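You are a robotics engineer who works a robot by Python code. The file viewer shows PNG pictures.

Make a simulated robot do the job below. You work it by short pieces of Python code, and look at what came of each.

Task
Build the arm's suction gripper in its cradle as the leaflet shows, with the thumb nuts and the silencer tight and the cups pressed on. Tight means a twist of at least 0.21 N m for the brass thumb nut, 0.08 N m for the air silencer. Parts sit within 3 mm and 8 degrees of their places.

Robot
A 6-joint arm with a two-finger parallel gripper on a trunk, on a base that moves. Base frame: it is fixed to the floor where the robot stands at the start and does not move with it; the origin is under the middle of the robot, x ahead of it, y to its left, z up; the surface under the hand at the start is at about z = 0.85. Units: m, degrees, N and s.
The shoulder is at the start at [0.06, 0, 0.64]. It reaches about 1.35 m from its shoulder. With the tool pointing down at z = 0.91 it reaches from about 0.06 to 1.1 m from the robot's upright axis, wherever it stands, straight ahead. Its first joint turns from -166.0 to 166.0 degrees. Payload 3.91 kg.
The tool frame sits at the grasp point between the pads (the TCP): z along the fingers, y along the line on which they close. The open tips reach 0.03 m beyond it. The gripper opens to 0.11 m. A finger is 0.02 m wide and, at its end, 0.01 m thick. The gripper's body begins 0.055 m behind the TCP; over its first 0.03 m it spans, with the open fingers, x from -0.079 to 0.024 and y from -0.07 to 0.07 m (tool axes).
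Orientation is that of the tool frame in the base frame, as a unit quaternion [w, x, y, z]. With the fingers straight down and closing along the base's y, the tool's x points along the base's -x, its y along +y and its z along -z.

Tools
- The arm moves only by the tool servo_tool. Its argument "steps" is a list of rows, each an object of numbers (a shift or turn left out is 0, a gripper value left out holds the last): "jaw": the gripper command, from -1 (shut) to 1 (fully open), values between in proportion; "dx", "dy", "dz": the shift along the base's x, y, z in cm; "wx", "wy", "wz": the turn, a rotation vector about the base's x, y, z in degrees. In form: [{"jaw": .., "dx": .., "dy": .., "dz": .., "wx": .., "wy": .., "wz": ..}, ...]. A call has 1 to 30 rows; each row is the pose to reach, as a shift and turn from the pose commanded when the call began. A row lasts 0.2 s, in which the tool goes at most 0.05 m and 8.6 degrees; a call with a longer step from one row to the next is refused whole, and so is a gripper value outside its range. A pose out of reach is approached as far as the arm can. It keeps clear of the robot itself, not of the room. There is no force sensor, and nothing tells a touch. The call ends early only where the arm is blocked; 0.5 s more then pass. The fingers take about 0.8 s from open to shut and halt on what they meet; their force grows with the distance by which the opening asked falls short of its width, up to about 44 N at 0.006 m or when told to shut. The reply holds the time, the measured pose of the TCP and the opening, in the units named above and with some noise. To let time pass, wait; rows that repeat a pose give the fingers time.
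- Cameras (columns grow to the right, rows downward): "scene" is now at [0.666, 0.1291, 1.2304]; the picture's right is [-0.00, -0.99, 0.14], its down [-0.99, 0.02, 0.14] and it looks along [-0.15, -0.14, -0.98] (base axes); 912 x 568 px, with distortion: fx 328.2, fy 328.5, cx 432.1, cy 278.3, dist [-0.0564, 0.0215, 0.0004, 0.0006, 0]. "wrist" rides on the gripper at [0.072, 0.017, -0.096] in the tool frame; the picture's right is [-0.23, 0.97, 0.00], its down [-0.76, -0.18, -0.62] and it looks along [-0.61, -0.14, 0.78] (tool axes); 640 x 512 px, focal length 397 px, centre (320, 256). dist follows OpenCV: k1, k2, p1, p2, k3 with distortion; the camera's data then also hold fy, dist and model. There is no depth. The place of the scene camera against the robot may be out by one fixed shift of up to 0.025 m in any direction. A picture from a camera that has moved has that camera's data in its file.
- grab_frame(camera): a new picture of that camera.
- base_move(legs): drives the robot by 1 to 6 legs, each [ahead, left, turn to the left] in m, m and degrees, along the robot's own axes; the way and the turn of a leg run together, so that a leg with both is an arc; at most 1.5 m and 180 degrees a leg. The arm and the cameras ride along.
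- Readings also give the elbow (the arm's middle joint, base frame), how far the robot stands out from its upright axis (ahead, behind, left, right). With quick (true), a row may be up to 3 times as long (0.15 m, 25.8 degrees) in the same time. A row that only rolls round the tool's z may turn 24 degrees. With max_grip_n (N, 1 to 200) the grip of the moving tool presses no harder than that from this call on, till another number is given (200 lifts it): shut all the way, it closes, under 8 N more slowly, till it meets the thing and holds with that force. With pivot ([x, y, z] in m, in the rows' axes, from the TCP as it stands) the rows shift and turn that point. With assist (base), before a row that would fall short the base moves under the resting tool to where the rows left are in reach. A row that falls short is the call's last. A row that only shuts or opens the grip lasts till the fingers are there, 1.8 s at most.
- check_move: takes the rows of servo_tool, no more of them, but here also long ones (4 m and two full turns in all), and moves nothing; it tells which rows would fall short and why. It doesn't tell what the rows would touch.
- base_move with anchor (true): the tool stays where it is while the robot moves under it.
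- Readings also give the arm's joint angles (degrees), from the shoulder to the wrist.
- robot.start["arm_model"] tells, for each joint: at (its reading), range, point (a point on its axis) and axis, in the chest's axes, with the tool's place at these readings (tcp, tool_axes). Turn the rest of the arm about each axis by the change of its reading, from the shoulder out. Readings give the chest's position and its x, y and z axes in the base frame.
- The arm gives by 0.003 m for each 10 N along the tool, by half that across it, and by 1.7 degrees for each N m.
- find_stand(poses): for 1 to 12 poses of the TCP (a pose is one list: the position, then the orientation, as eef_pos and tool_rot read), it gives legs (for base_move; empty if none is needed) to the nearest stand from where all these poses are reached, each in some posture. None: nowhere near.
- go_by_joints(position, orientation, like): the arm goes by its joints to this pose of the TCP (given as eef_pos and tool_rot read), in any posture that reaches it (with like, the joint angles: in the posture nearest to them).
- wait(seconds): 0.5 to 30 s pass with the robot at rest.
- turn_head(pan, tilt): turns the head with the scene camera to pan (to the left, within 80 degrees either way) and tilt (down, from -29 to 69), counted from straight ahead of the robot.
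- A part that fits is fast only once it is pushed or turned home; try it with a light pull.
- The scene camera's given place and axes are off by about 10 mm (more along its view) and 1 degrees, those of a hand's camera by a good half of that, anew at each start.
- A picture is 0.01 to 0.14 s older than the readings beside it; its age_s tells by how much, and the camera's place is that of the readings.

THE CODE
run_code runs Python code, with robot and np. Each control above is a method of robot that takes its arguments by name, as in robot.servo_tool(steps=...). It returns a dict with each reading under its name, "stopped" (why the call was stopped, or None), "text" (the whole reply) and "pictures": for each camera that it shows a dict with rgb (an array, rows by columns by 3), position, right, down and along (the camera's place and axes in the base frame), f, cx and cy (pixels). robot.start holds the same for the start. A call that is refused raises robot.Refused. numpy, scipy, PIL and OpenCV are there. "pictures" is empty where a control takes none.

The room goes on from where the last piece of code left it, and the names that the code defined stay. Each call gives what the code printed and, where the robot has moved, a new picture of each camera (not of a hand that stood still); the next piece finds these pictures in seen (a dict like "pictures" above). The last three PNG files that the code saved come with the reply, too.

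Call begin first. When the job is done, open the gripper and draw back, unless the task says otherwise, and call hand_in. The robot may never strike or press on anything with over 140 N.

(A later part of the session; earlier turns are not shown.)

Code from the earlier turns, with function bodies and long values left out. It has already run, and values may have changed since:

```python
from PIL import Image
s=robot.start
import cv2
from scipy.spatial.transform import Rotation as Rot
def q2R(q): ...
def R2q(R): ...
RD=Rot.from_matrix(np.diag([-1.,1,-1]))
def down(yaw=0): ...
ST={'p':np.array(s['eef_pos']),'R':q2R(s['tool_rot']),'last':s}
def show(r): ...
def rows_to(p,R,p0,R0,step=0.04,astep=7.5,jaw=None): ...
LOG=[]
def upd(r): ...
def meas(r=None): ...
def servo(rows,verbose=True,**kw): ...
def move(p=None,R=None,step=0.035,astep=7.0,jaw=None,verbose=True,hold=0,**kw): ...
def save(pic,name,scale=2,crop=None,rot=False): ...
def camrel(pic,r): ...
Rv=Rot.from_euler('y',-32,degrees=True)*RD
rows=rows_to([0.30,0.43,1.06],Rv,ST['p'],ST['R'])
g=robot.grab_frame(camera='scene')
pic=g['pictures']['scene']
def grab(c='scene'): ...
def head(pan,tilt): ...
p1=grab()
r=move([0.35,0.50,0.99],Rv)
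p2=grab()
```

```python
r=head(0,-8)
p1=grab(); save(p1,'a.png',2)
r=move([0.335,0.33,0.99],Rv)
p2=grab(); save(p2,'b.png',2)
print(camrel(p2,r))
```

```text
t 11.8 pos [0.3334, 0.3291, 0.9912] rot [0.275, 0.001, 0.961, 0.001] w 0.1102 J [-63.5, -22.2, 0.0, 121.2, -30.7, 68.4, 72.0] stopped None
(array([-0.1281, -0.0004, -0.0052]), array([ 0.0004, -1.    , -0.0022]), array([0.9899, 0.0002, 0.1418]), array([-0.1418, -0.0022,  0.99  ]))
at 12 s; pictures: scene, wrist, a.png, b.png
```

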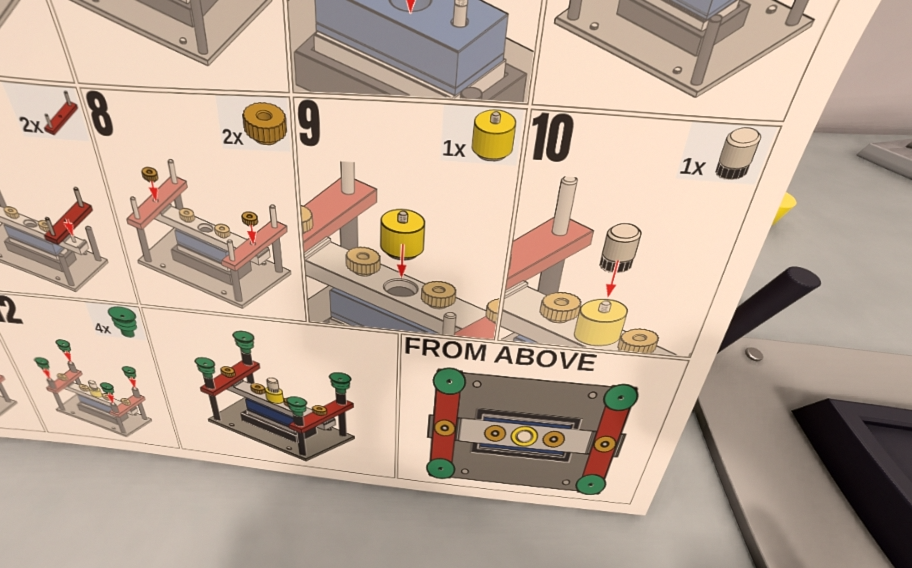

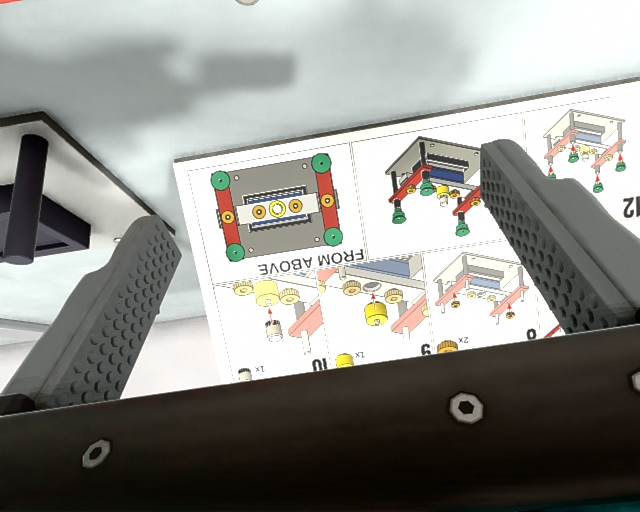

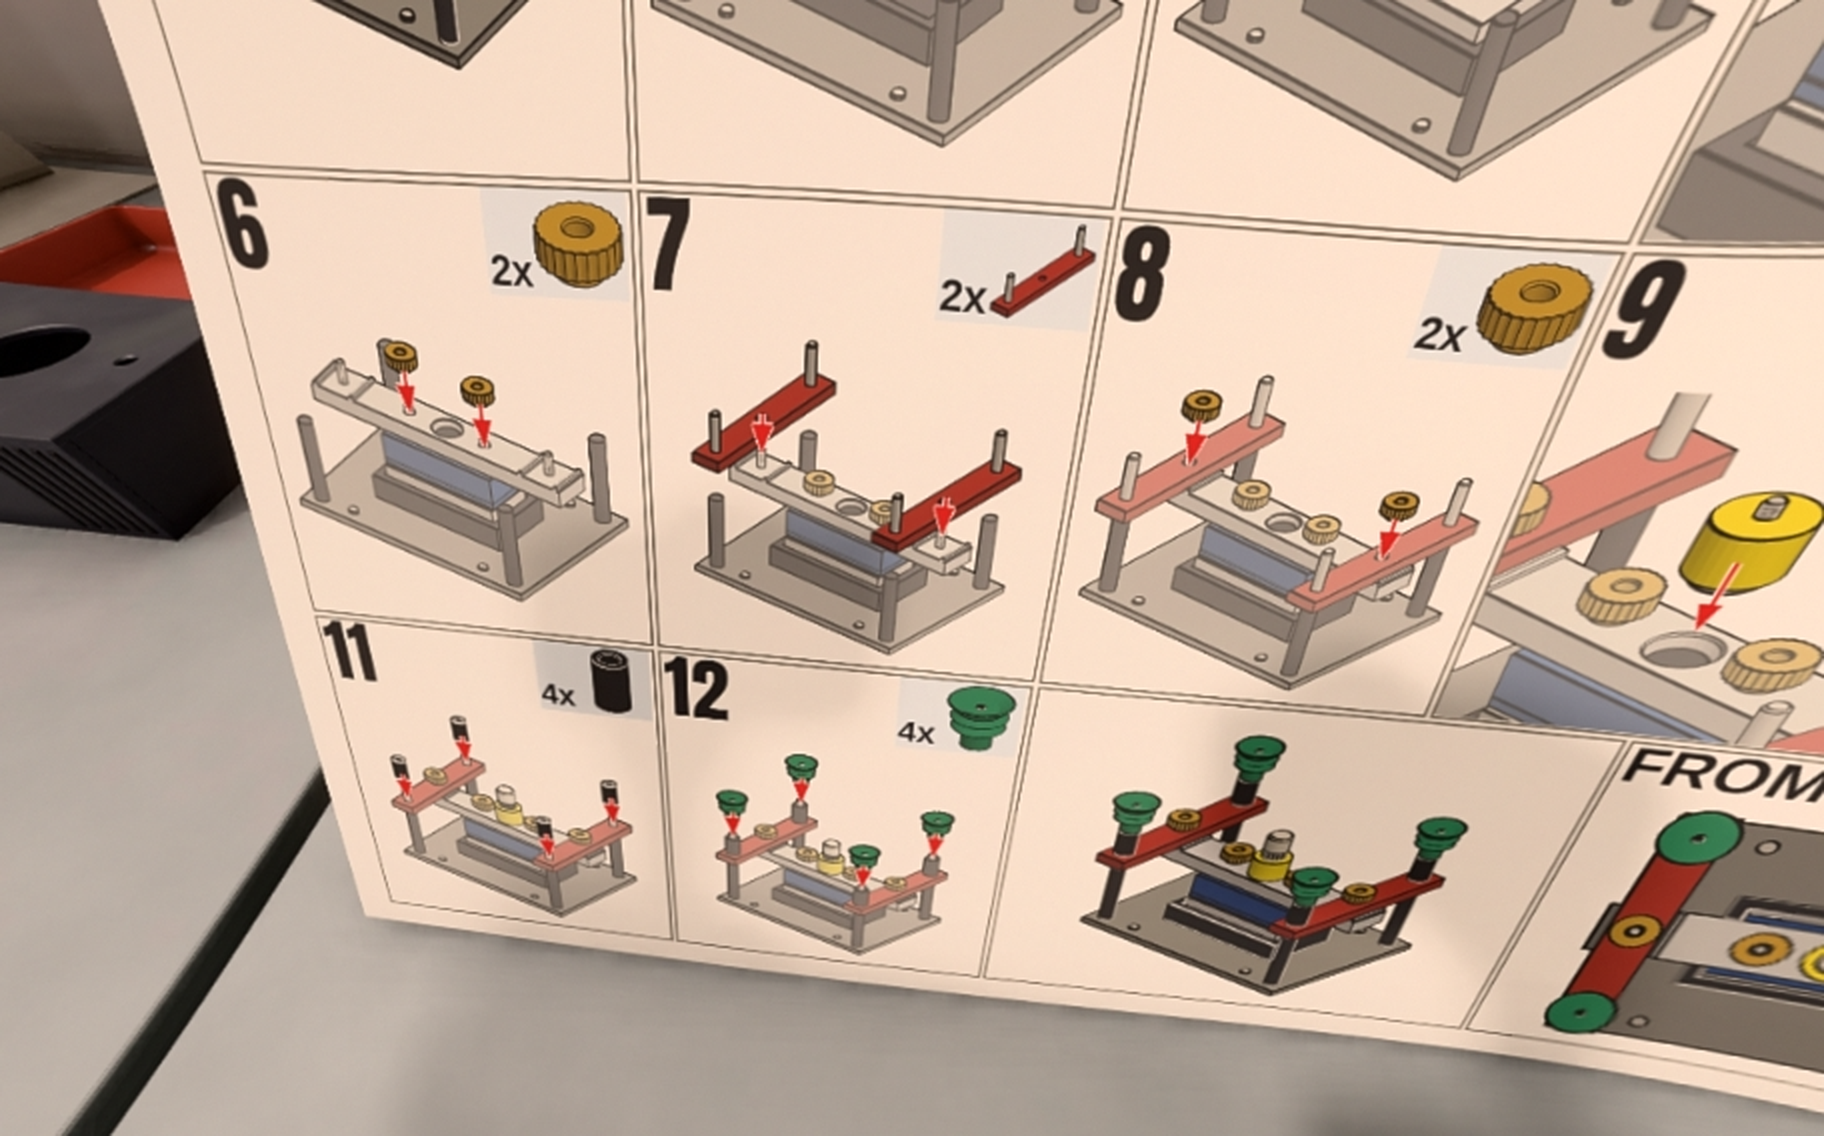

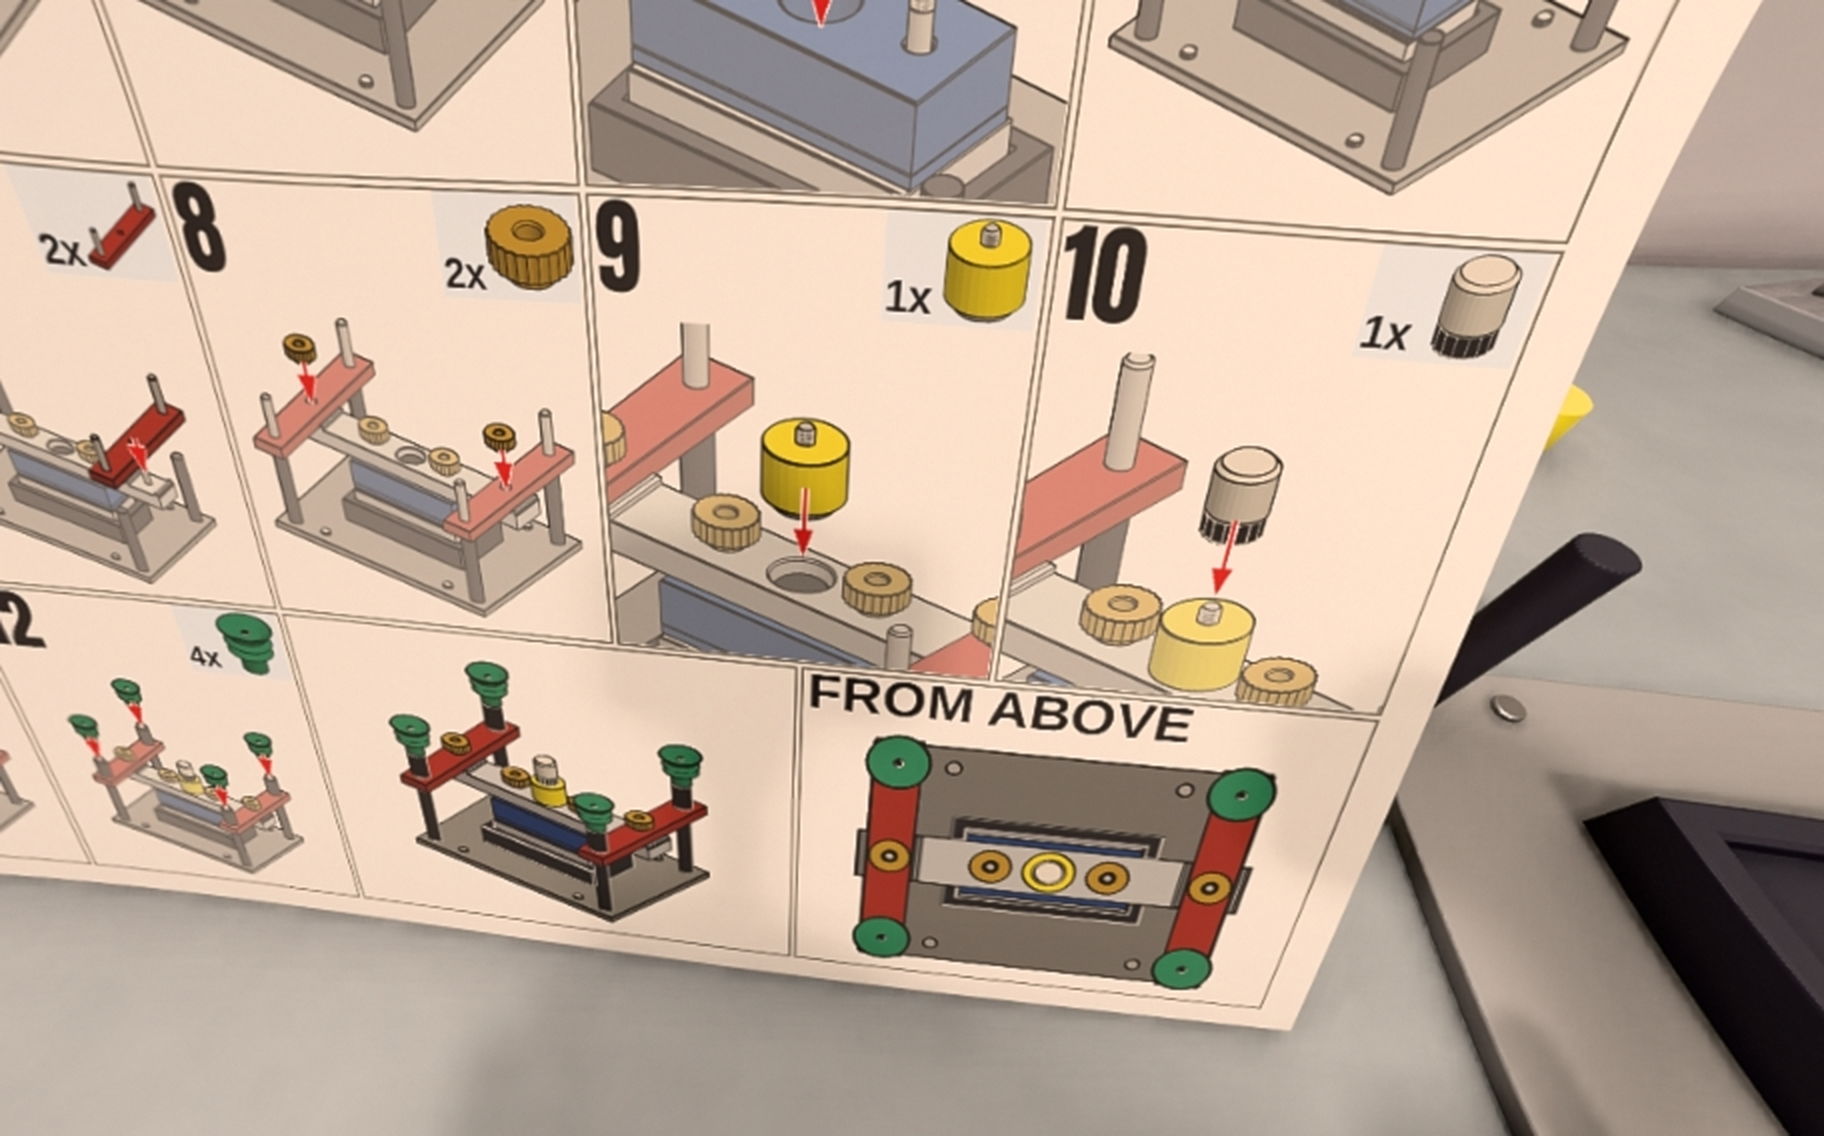

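```python
r=move([0.33,0.15,1.12],Rv)
r=move([0.42,0.0,1.12],RD)
r=head(0,0)
for i in range(5):
    g=robot.grab_frame(camera='scene'); p=g['pictures']['scene']
    print(p['position'],p['right'],p['along'],p['age_s'])
for i in range(5):
    g=robot.grab_frame(camera='wrist'); p=g['pictures']['wrist']
    print(p['position'],p['right'],p['along'],p['age_s'])
print(g['text'], g['taken'])
for i in range(4):
    r=robot.wait(seconds=0.5); show(r)
print(r['text'])
```

```text
t 14.4 pos [0.3292, 0.149, 1.1219] rot [0.275, 0.002, 0.961, 0.0] w 0.1102 J [-43.1, -35.8, 0.0, 114.9, -21.8, 77.2, 43.6] stopped None
t 16.1 pos [0.4177, 0.0001, 1.1206] rot [0.0, -0.001, 1.0, 0.001] w 0.1102 J [0.0, -21.9, 0.0, 104.1, 0.1, 97.8, -0.1] stopped None
[0.5299 0.0003 1.121 ] [ 0.0008 -1.      0.0033] [-0.0009 -0.0033 -1.    ] 0.052
[0.5299 0.0003 1.121 ] [ 0.0008 -1.      0.0033] [-0.0009 -0.0033 -1.    ] 0.052
[0.5299 0.0003 1.121 ] [ 0.0008 -1.      0.0033] [-0.0009 -0.0033 -1.    ] 0.052
[0.5299 0.0003 1.121 ] [ 0.0008 -1.      0.0033] [-0.0009 -0.0033 -1.    ] 0.052
[0.5299 0.0003 1.121 ] [ 0.0008 -1.      0.0033] [-0.0009 -0.0033 -1.    ] 0.052
[0.3471 0.0182 1.2153] [ 0.2259  0.9741 -0.0001] [ 0.6062 -0.1408 -0.7827] 0.028
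[0.3471 0.0182 1.2153] [ 0.2259  0.9741 -0.0001] [ 0.6062 -0.1408 -0.7827] 0.028
[0.3471 0.0182 1.2153] [ 0.2259  0.9741 -0.0001] [ 0.6062 -0.1408 -0.7827] 0.028
[0.3471 0.0182 1.2153] [ 0.2259  0.9741 -0.0001] [ 0.6062 -0.1408 -0.7827] 0.028
[0.3471 0.0182 1.2153] [ 0.2259  0.9741 -0.0001] [ 0.6062 -0.1408 -0.7827] 0.028
taken 
t 17.6 pos [0.4188, 0.0005, 1.1215] rot [-0.001, 0.0, 1.0, 0.0] w 0.1102 J [-0.1, -21.8, 0.0, 104.1, -0.1, 97.8, 0.1] stopped None
t 18.2 pos [0.4188, 0.0005, 1.1215] rot [-0.001, 0.0, 1.0, 0.0] w 0.1102 J [-0.1, -21.8, 0.0, 104.1, -0.1, 97.8, 0.1] stopped None
t 18.7 pos [0.4188, 0.0005, 1.1215] rot [-0.001, 0.0, 1.0, 0.0] w 0.1102 J [-0.1, -21.8, 0.0, 104.1, -0.1, 97.8, 0.1] stopped None
t 19.2 pos [0.4188, 0.0005, 1.1215] rot [-0.001, 0.0, 1.0, 0.0] w 0.1102 J [-0.1, -21.8, 0.0, 104.1, -0.1, 97.8, 0.1] stopped None
time_s: 19.2
eef_pos: [0.4188, 0.0005, 1.1215]
tool_rot: [-0.001, 0.0, 1.0, 0.0]
width: 0.1102
joint angles: [-0.1, -21.8, 0.0, 104.1, -0.1, 97.8, 0.1]
elbow: [-0.1168, -0.0003, 1.2097]
robot x, y, heading: [-0.001, -0.0005, 0.1]
stands out: [0.547, 0.305, 0.305, 0.305]
chest position: [0.061, 0.0002, 0.6391]
chest axes: [[1.0, 0.0, -0.0011], [0.0, 1.0, 0.0], [0.0011, 0.0, 1.0]]
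head pan, tilt: [-0.1, 0.0]
at 19 s; pictures: scene, wrist
```

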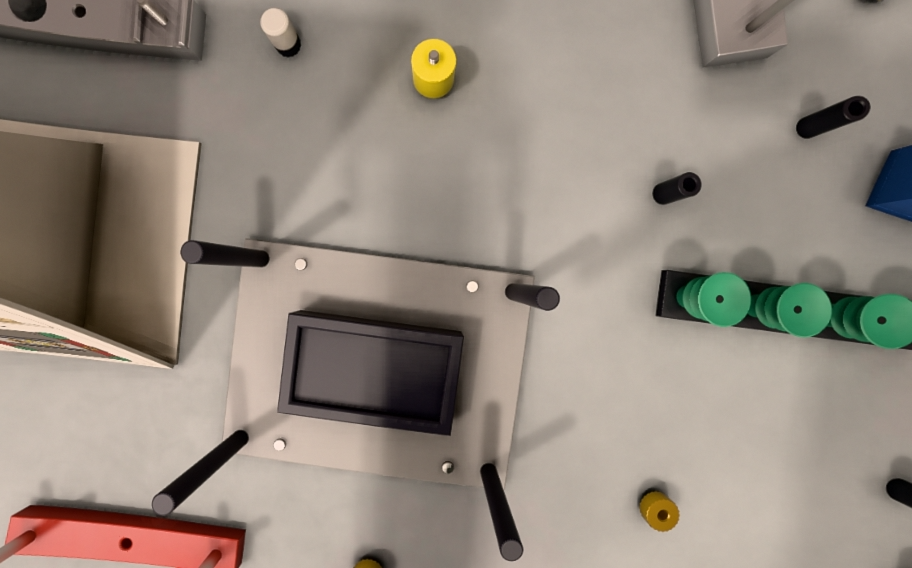

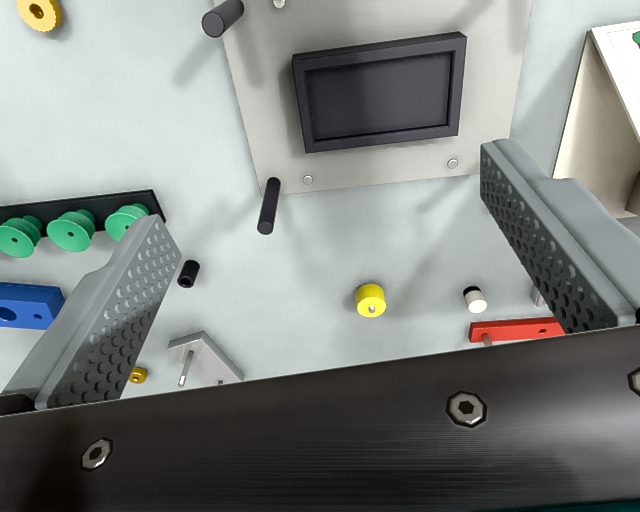

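```python
r=move([0.45,-0.05,1.25],RD)
HV=[]
for pan,tilt in [(0,-29),(0,0),(0,15),(0,30),(0,45),(0,69),(40,30),(-40,30)]:
    r=head(pan,tilt); p=grab(); w=grab('wrist')
    HV.append((r,p,w))
    print(pan,tilt,r['head pan, tilt'],r['stopped'],np.array(r['stands out'][0])-r['eef_pos'][0],camrel(p,r)[0],r['time_s'])
im=np.vstack([np.hstack([cv2.resize(HV[i+4*j][2]['rgb'],(400,320)) for i in range(4)]) for j in range(2)])
Image.fromarray(im).save('a.png')
im=np.vstack([np.hstack([cv2.resize(HV[i+2*j][1]['rgb'],(684,426)) for i in range(2,4)]) for j in range(3)])
Image.fromarray(im).save('b.png')
```

```text
t 21.3 pos [0.4501, -0.0509, 1.2508] rot [-0.001, 0.0, 1.0, 0.0] w 0.1102 J [7.3, -14.9, 0.0, 84.6, -0.1, 110.2, -7.4] stopped None
0 -29 [-0.1, -28.7] None 0.1618 [-0.168   0.0009 -0.0289] 22.6
0 0 [-0.1, 0.0] None 0.12579999999999997 [-0.1086  0.0008 -0.0008] 23.9
0 15 [-0.1, 15.0] None 0.11779999999999996 [-0.0742  0.0007  0.0013] 25.1
0 30 [-0.1, 30.0] None 0.10880000000000006 [-0.0403  0.0007 -0.0057] 26.3
0 45 [-0.1, 30.0] None 0.10880000000000006 [-0.0403  0.0007 -0.0057] 27.3
0 69 [-0.1, 30.0] None 0.10880000000000006 [-0.0403  0.0007 -0.0057] 28.3
40 30 [39.8, 30.0] None 0.10880000000000006 [-0.0402  0.0812 -0.0347] 29.7
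-40 30 [-40.0, 30.0] None 0.10880000000000006 [-0.0403 -0.0795 -0.0351] 31.7
at 32 s; pictures: scene, wrist, a.png, b.png
```

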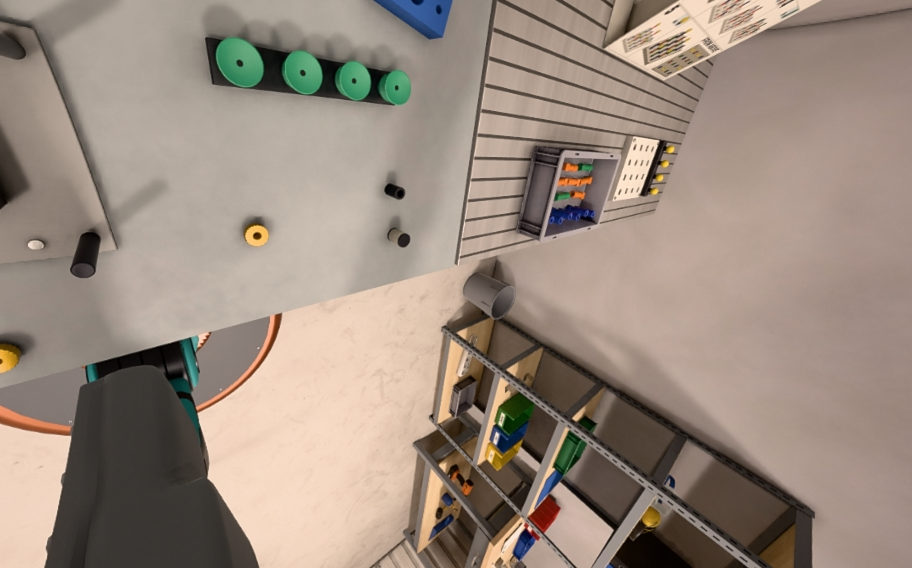

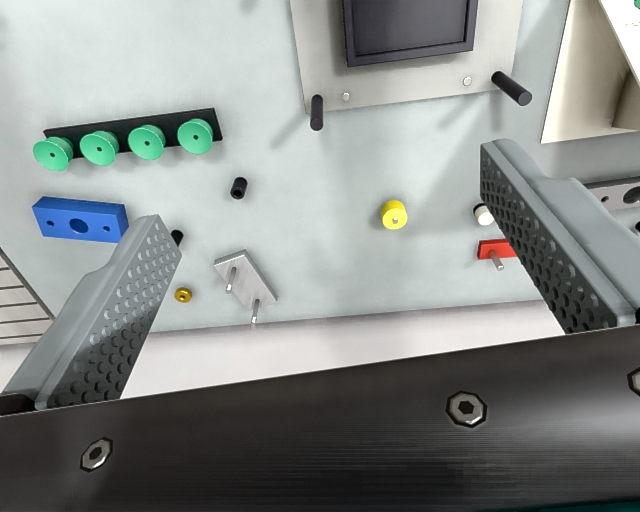

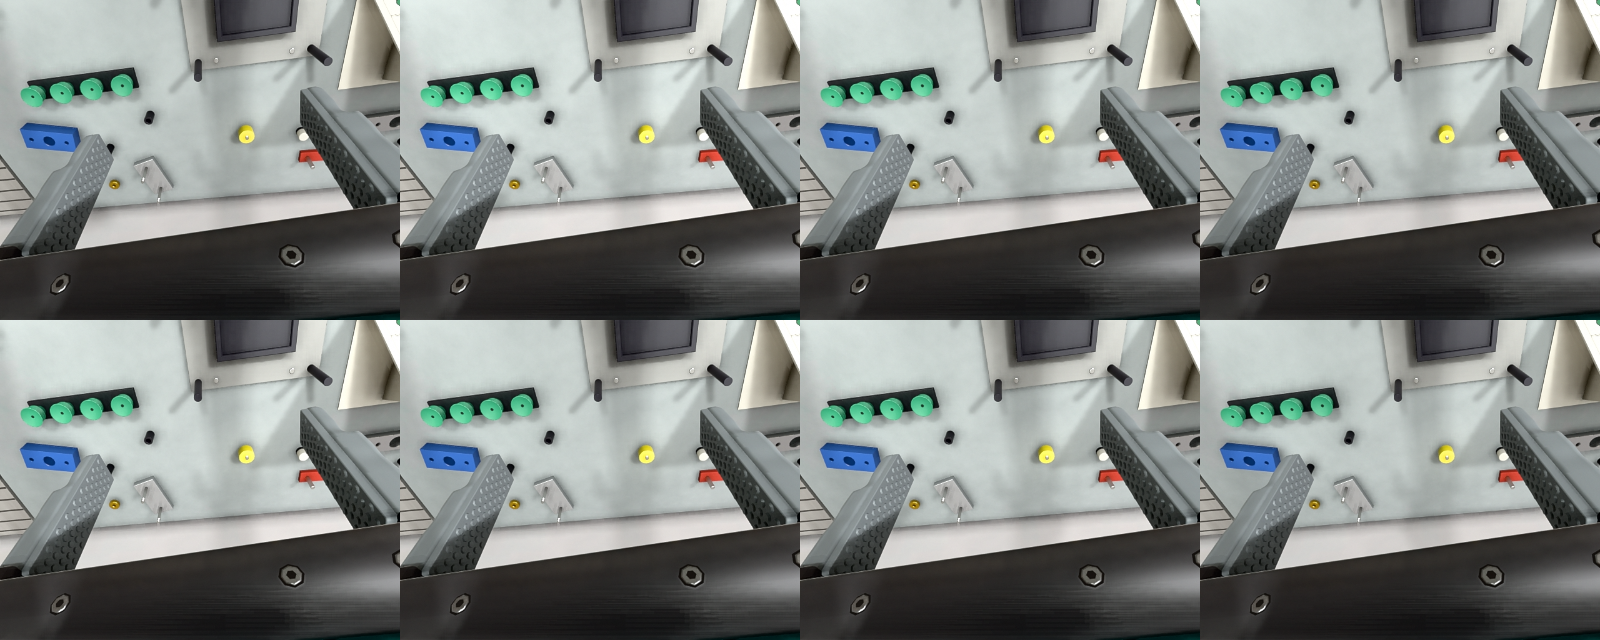

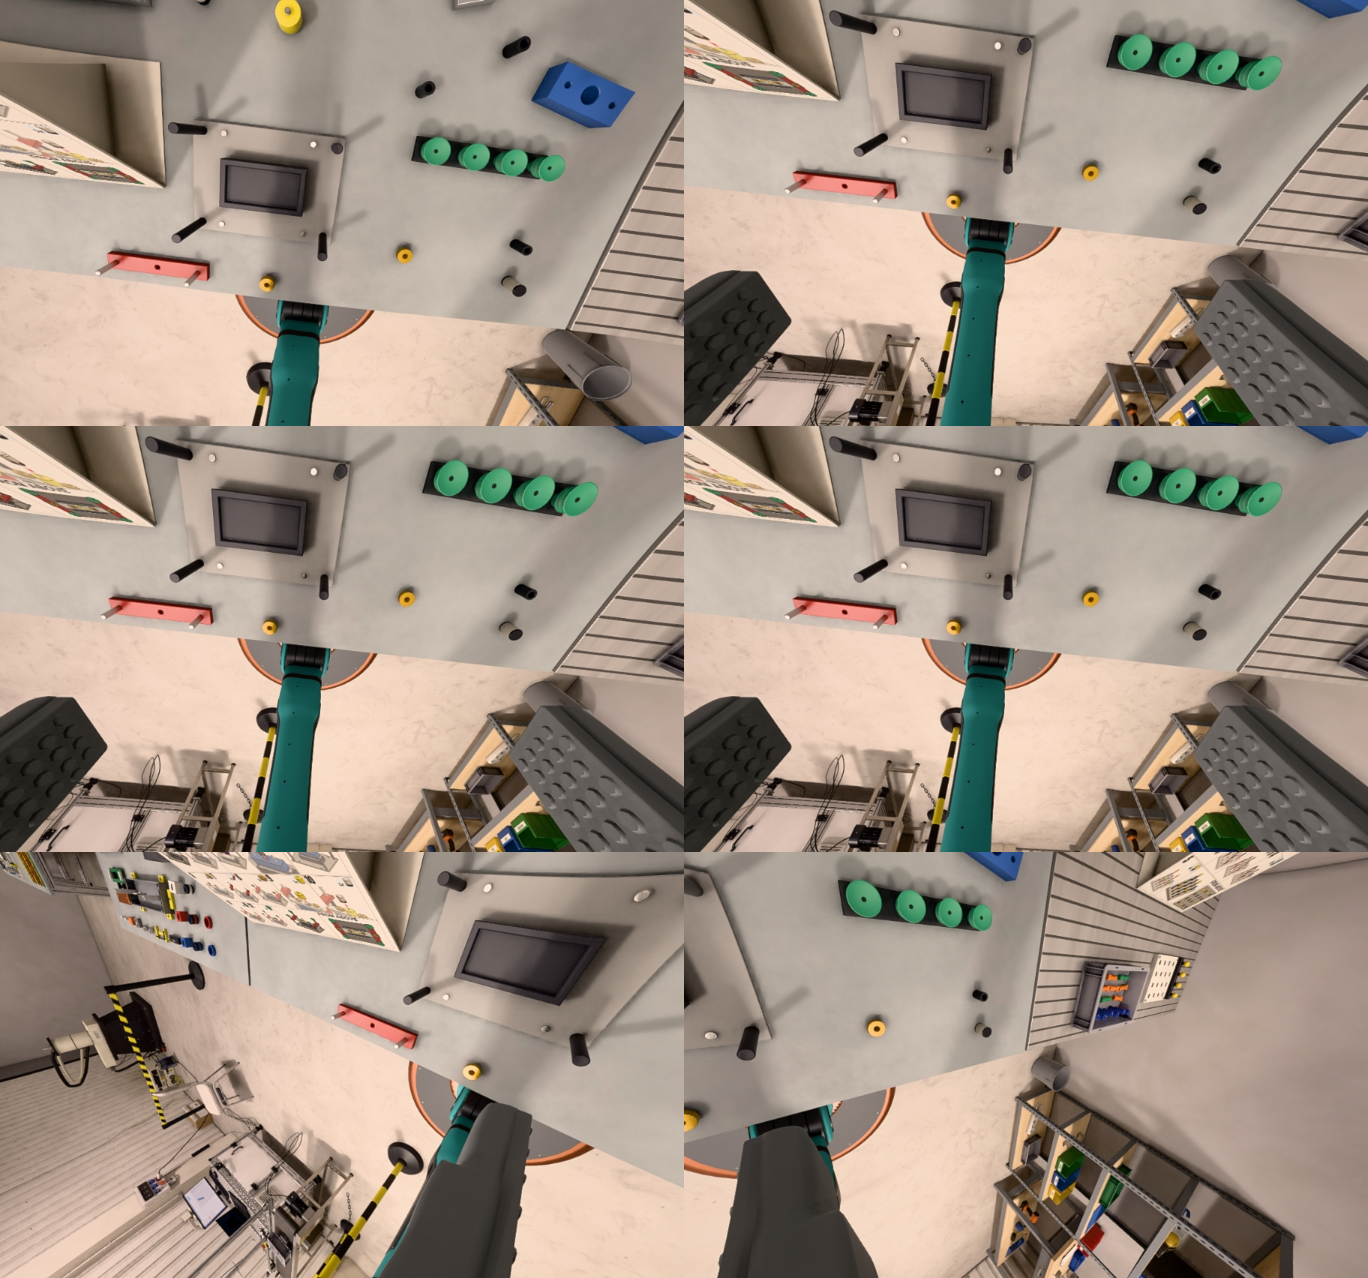

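```python
r=head(0,29)
VIEWS=[]
def snap(tag='',settle=0.5,keep=True):
    if settle: r=upd(robot.wait(seconds=settle))
    else: r=ST['last']
    v=dict(r=r,scene=grab('scene'),wrist=grab('wrist'),tag=tag,cp=ST['p'].copy(),cR=ST['R'])
    if keep: VIEWS.append(v)
    return v
r=move([0.5,-0.15,1.22],RD)
for th in [0,15,30,45,60,75]:
    R=Rot.from_euler('y',-th,degrees=True)*RD
    r=move([0.5,-0.15,1.22],R,verbose=False); v=snap('pitch%d'%th); r=v['r']
    print(th, round(r['stands out'][0]-r['eef_pos'][0],4), 'right',round(r['stands out'][3]+r['eef_pos'][1],4), r['joint angles'],r['stopped'])
r=move([0.5,-0.15,1.22],RD)
for yaw in [0,30,60,90,120,150]:
    r=move([0.5,-0.15,1.22],down(yaw),verbose=False); v=snap('yaw%d'%yaw); r=v['r']
    print(yaw, round(r['stands out'][0]-r['eef_pos'][0],4), r['joint angles'],r['stopped'],r.get("joints allow a turn about the tool's z of"))
```

```text
t 34.5 pos [0.5005, -0.1501, 1.2225] rot [0.0, -0.001, 1.0, 0.0] w 0.1102 J [19.0, -9.4, 0.0, 83.2, 0.0, 106.1, -19.1] stopped None
0 0.1105 right 0.1536 [19.0, -9.4, 0.0, 83.3, -0.1, 106.0, -19.0] None
15 0.0816 right 0.1534 [21.5, -14.2, 0.0, 88.2, 5.5, 92.0, -20.6] None
30 0.0514 right 0.1543 [24.4, -19.1, 0.0, 94.2, 12.4, 77.4, -24.0] None
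45 0.0311 right 0.1538 [27.2, -23.6, 0.0, 100.9, 21.4, 62.7, -30.2] None
60 0.0302 right 0.1531 [30.2, -27.3, 0.0, 107.6, 35.0, 49.1, -40.8] None
75 0.0322 right 0.154 [32.1, -30.1, 0.0, 114.6, 56.7, 37.7, -59.6] None
t 46.1 pos [0.4997, -0.1518, 1.2219] rot [0.0, 0.002, 1.0, 0.001] w 0.1102 J [19.1, -9.4, 0.0, 83.3, 0.2, 106.0, -18.7] stopped None
0 0.1101 [19.1, -9.4, 0.0, 83.3, 0.2, 106.0, -18.8] None None
30 0.1137 [19.0, -9.4, 0.0, 83.4, 0.0, 106.3, -48.8] None None
60 0.0845 [19.1, -9.4, 0.0, 83.4, 0.1, 105.9, -79.0] None None
90 0.0702 [19.1, -9.3, 0.0, 83.3, 0.0, 106.1, -109.0] None None
120 0.067 [19.1, -9.4, 0.0, 83.3, 0.0, 106.2, -138.9] None None
150 0.0609 [18.9, -9.4, 0.0, 83.4, -0.3, 105.9, -154.5] None None
at 56 s; pictures: scene, wrist
```

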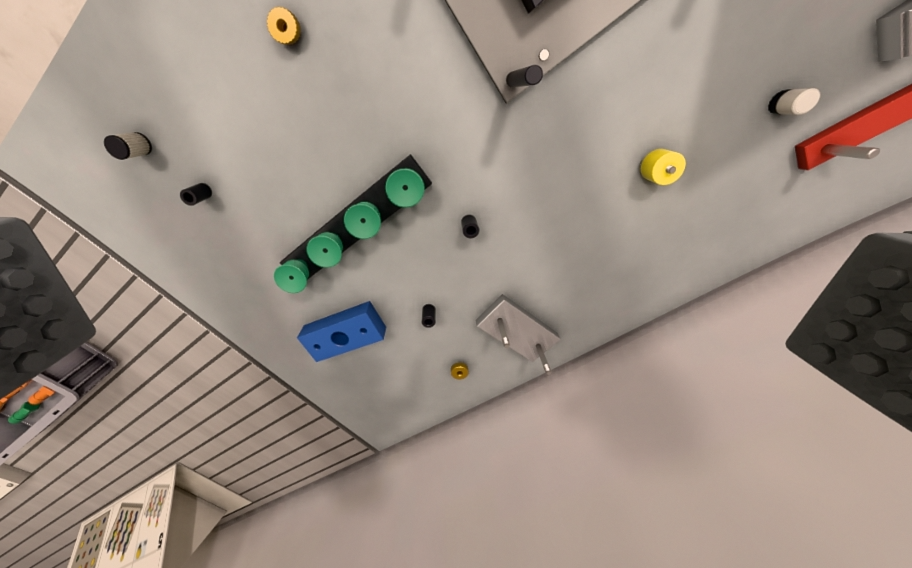

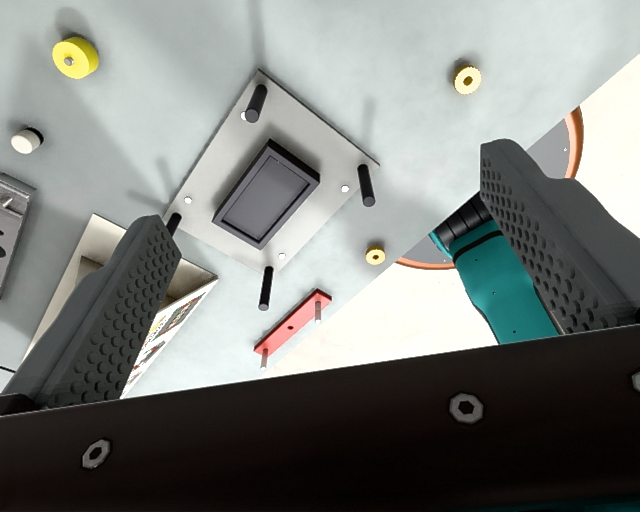

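```python
print(LOG[-2]['text'])
def camR(p): return Rot.from_matrix(np.array([p['right'],p['down'],p['along']]).T)
for v in VIEWS:
    w=v['wrist'];sc=v['scene'];Rw=camR(w)
    p,R=meas(v['r'])
    print(v['tag'],'sc in w',1000*Rw.inv().apply(sc['position']-w['position']),(Rw.inv()*camR(sc)).as_rotvec(degrees=True).round(2),'w in tool',1000*R.inv().apply(w['position']-p).round(4),'w in cmd',1000*v['cR'].inv().apply(w['position']-v['cp']).round(4))
```

```text
time_s: 55.4
eef_pos: [0.4999, -0.1512, 1.2223]
tool_rot: [0.002, 0.927, -0.376, 0.001]
width: 0.1102
joint angles: [18.9, -9.5, 0.0, 83.4, -0.3, 105.9, -154.6]
elbow: [0.0117, 0.0162, 1.2317]
out of reach, approached as far as the arm can: row 4 (row 4: the arm would meet the robot's body; short by 0.0 m and 8.0 degrees)
joints allow a turn about the tool's z of: [300.0, 0.0]
robot x, y, heading: [-0.001, -0.0005, 0.1]
stands out: [0.561, 0.305, 0.305, 0.305]
chest position: [0.0615, -0.0006, 0.6391]
chest axes: [[1.0, 0.0, -0.002], [0.0, 1.0, 0.0003], [0.002, -0.0003, 1.0]]
head pan, tilt: [0.0, 29.0]
pitch0 sc in w [  9.3702  34.9099 143.0647] [  1.67 -92.77 138.81] w in tool [ 72.8  17.9 -94.7] w in cmd [ 72.1  16.5 -96.1]
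pitch15 sc in w [  8.8311  34.5216 144.2965] [  1.67 -92.82 138.69] w in tool [ 73.   18.6 -96.1] w in cmd [ 72.2  16.8 -97.3]
pitch30 sc in w [  8.5411  35.8    144.5371] [  1.6  -92.78 138.75] w in tool [ 74.   17.9 -94.8] w in cmd [ 73.3  17.1 -96.8]
pitch45 sc in w [  9.2259  35.0128 144.1825] [  1.66 -92.86 138.69] w in tool [ 73.4  18.2 -95.5] w in cmd [ 72.5  17.1 -96.4]
pitch60 sc in w [  9.4193  35.6581 145.5604] [  1.58 -92.8  138.76] w in tool [ 74.3  18.2 -96.9] w in cmd [ 72.8  16.5 -98. ]
pitch75 sc in w [ 10.071   35.1962 145.5941] [  1.48 -92.78 138.7 ] w in tool [ 73.7  17.9 -95.5] w in cmd [ 72.8  17.  -98. ]
yaw0 sc in w [ 10.0508  35.884  143.0355] [  1.54 -92.68 138.66] w in tool [ 73.   17.5 -93.5] w in cmd [ 73.   15.8 -95.2]
yaw30 sc in w [  8.5663  33.8308 142.7461] [  1.42 -92.81 138.75] w in tool [ 69.6  18.1 -94. ] w in cmd [ 71.5  17.4 -96.2]
yaw60 sc in w [ 10.4776  34.9241 142.0928] [  1.62 -92.69 138.73] w in tool [ 70.6  16.8 -93.4] w in cmd [ 73.2  16.2 -94.8]
yaw90 sc in w [ 10.8636  34.4956 143.6854] [  1.56 -92.75 138.7 ] w in tool [ 71.2  16.3 -94.7] w in cmd [ 73.9  16.2 -95.9]
yaw120 sc in w [ 10.905   35.0038 144.0033] [  1.64 -92.75 138.67] w in tool [ 73.1  15.2 -95.3] w in cmd [ 73.6  17.7 -96.2]
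yaw150 sc in w [ 10.7749  34.7878 144.3805] [  1.56 -92.73 138.65] w in tool [ 71.7  16.6 -94.4] w in cmd [ 66.   34.4 -96.9]
at 56 s; pictures: none, as the robot has not moved
```

```python
ST['p'],ST['R']=meas(ST['last'])
im=np.vstack([np.hstack([cv2.resize(VIEWS[i+3*j]['scene']['rgb'],(570,355)) for i in range(3)]) for j in range(4)])
Image.fromarray(im).save('b.png')
for v in VIEWS: print(v['tag'],camrel(v['scene'],v['r'])[0],camrel(v['scene'],v['r'])[3])
```

```text
pitch0 [-0.0428  0.0005 -0.0046] [ 0.4841 -0.002   0.8751]
pitch15 [-0.0429  0.0005 -0.0048] [ 0.4853 -0.0013  0.8744]
pitch30 [-0.0429 -0.0007 -0.004 ] [ 0.485  -0.0006  0.8745]
pitch45 [-0.0431  0.0007 -0.0048] [0.4835 0.0006 0.8753]
pitch60 [-0.0436  0.0005 -0.0056] [ 0.482  -0.0018  0.8761]
pitch75 [-0.0438  0.0009 -0.0037] [ 0.4839 -0.0005  0.8751]
yaw0 [-0.0433  0.0005 -0.0038] [0.4854 0.0017 0.8743]
yaw30 [-0.0446  0.0003 -0.0033] [ 0.4864 -0.002   0.8737]
yaw60 [-0.0444  0.0006 -0.0038] [0.4859 0.001  0.8741]
yaw90 [-0.0447  0.0002 -0.0038] [ 0.485  -0.0011  0.8745]
yaw120 [-0.0434 -0.0009 -0.0046] [0.4845 0.0005 0.8748]
yaw150 [-0.0447  0.     -0.0031] [0.4858 0.0009 0.874 ]
at 56 s; pictures: b.png
```

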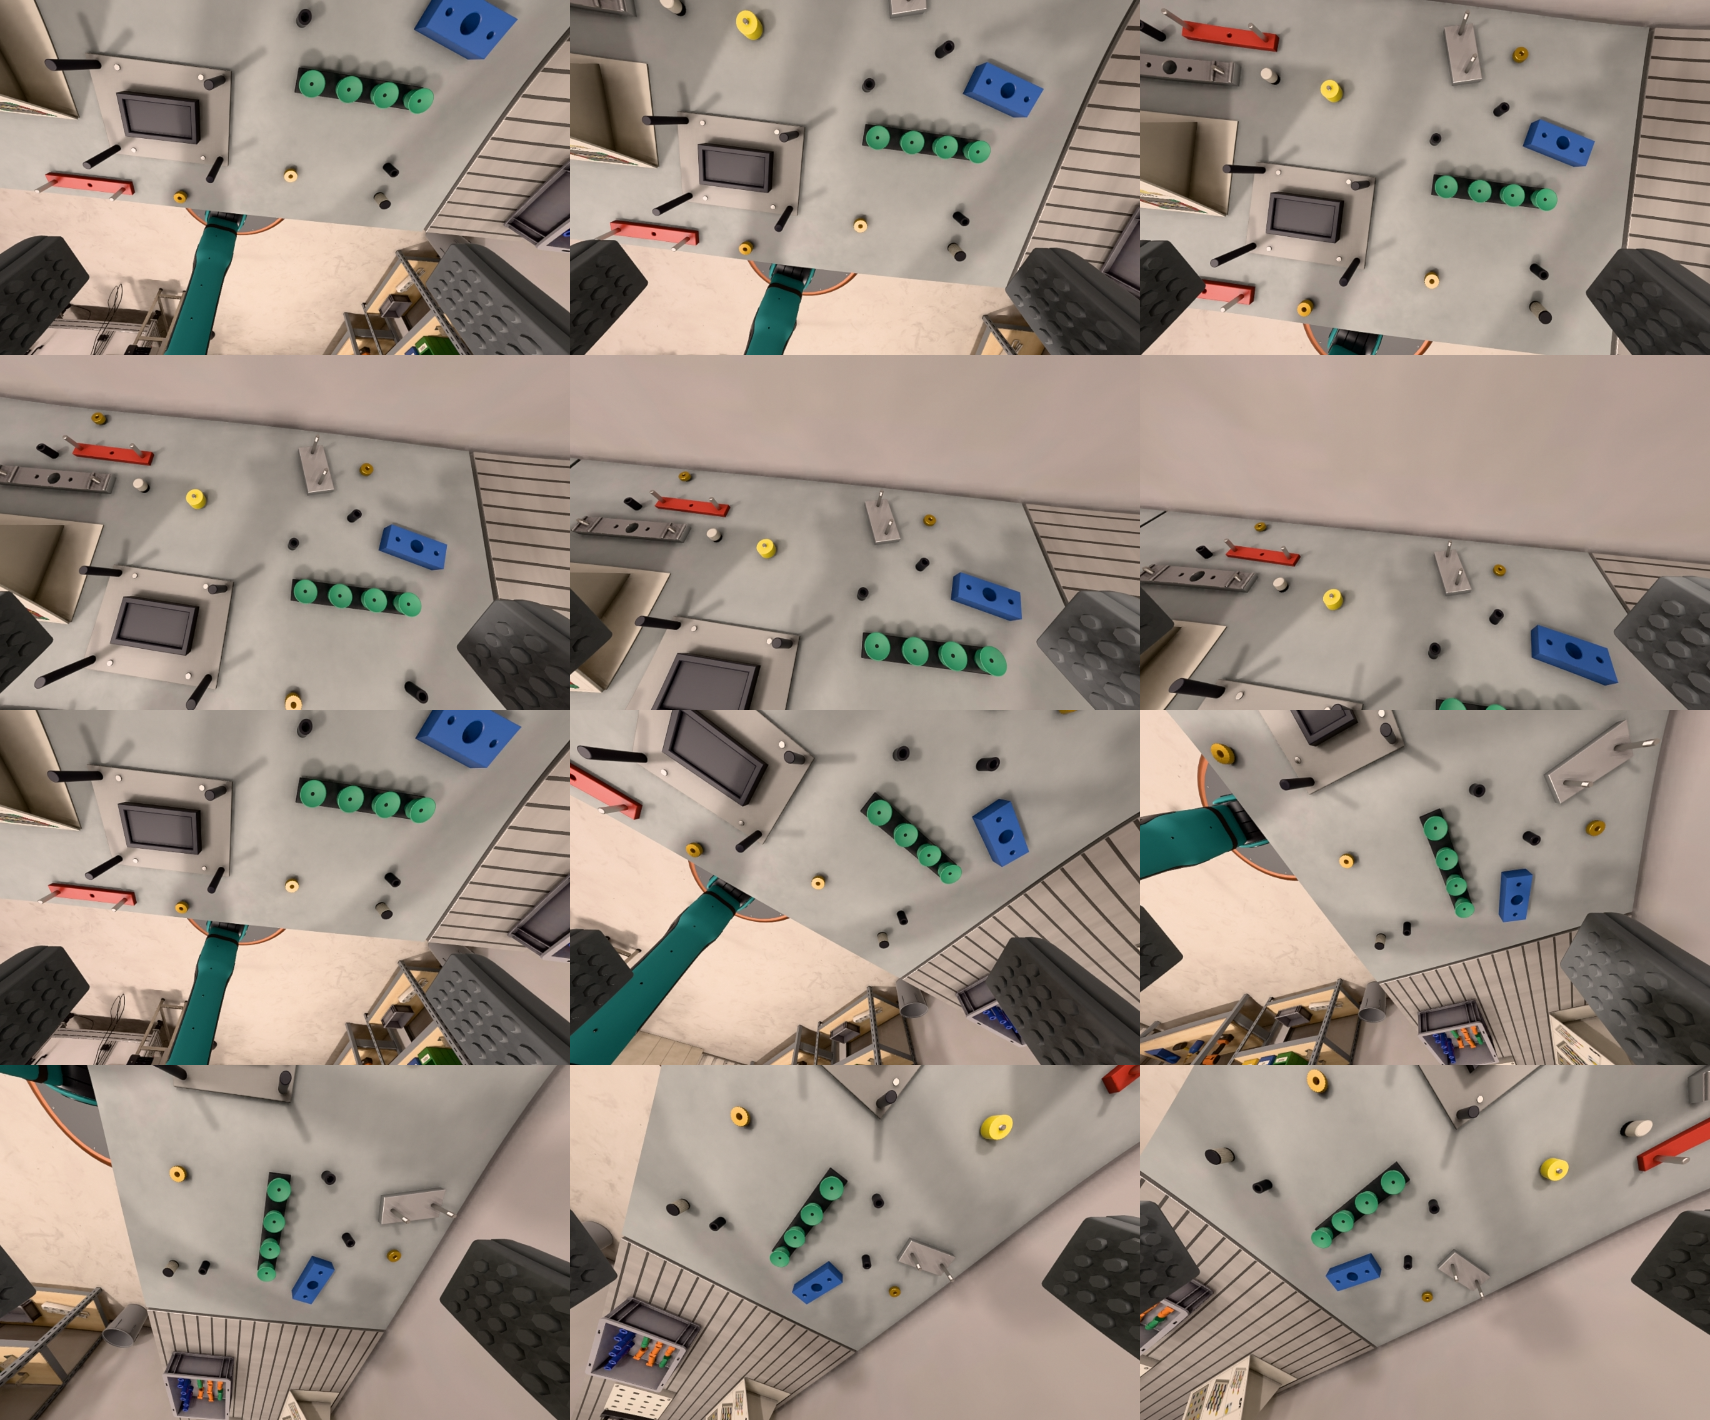

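```python
def servo(rows,verbose=True,**kw):
    r=robot.servo_tool(steps=rows,**kw)
    upd(r)
    L=rows[-1]
    extra=[l for l in r['text'].split('\n') if not any(l.startswith(k) for k in ('time_s','eef_pos','tool_rot','width','joint angles','elbow','joints allow','robot x','stands out','chest','head pan'))]
    r['bad']=bool(r['stopped']) or any(('reach' in l or 'short' in l or 'block' in l) for l in extra)
    if extra: print('NOTE:',extra)
    if r['bad']:
        print('STOPPED:',r['stopped'])
        ST['p'],ST['R']=meas(r)
    else:
        ST['p']=ST['p']+np.array([L.get('dx',0),L.get('dy',0),L.get('dz',0)])/100
        ST['R']=Rot.from_rotvec([L.get('wx',0),L.get('wy',0),L.get('wz',0)],degrees=True)*ST['R']
    if verbose: show(r)
    return r
def yaw_of(R):
    x=R.apply([-1,0,0]); return float(np.degrees(np.arctan2(x[1],x[0])))
def move(p=None,R=None,step=0.035,astep=7.0,jaw=None,verbose=False,hold=0,**kw):
    p=ST['p'].copy() if p is None else np.array(p,float)
    R=ST['R'] if R is None else R
    while True:
        rows=rows_to(p,R,ST['p'],ST['R'],step,astep,jaw)
        rows=rows+[rows[-1]]*hold
        last=len(rows)<=30
        r=servo(rows[:30],verbose=verbose and last,**kw)
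        if r['bad']: raise RuntimeError('move fell short: '+r['text'])
        if last: return r
def tilted(yaw,pitch=0,roll=0):
    return Rot.from_euler('z',yaw,degrees=True)*Rot.from_euler('y',-pitch,degrees=True)*Rot.from_euler('x',roll,degrees=True)*RD
plan=[([0.5,-0.08,1.10],120,0,0),([0.5,-0.08,1.10],90,15,0),([0.5,-0.08,1.10],60,0,0),([0.5,-0.08,1.10],30,15,0),([0.5,-0.08,1.10],0,0,0),
([0.5,-0.08,1.10],-30,15,0),([0.5,-0.08,1.10],-60,0,0),([0.5,-0.08,1.10],-90,15,0),([0.5,-0.08,1.10],-120,0,0),
([0.5,-0.03,1.02],-120,0,0),([0.5,-0.03,1.02],-90,0,0),([0.5,-0.03,1.02],-60,0,0),([0.5,-0.03,1.02],-30,0,0),([0.5,-0.03,1.02],0,0,0),
([0.5,-0.03,1.02],30,0,0),([0.5,-0.03,1.02],60,0,0),([0.5,-0.03,1.02],90,0,0),([0.5,-0.03,1.02],120,0,0),
([0.45,0.0,1.05],90,-15,0),([0.45,0.0,1.05],60,0,15),([0.42,0.03,1.03],20,0,0),([0.40,0.03,1.03],0,20,0),([0.45,0.03,1.05],0,-15,0),([0.5,0.03,1.05],0,0,0),([0.45,-0.03,1.05],0,0,20),([0.45,-0.05,1.05],0,0,-20),
([0.5,-0.2,1.02],0,0,0),([0.5,-0.2,1.02],-45,0,0),([0.6,-0.2,1.02],0,0,0),([0.62,-0.1,1.02],0,10,0),([0.65,0.0,1.05],0,10,0),([0.45,-0.25,1.05],0,10,0)]
for p,y,pi,ro in plan:
    r=move(p,tilted(y,pi,ro)); snap('cal')
print(len(VIEWS),r['time_s'])
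```

```text
44 119.2
at 120 s; pictures: scene, wrist
```

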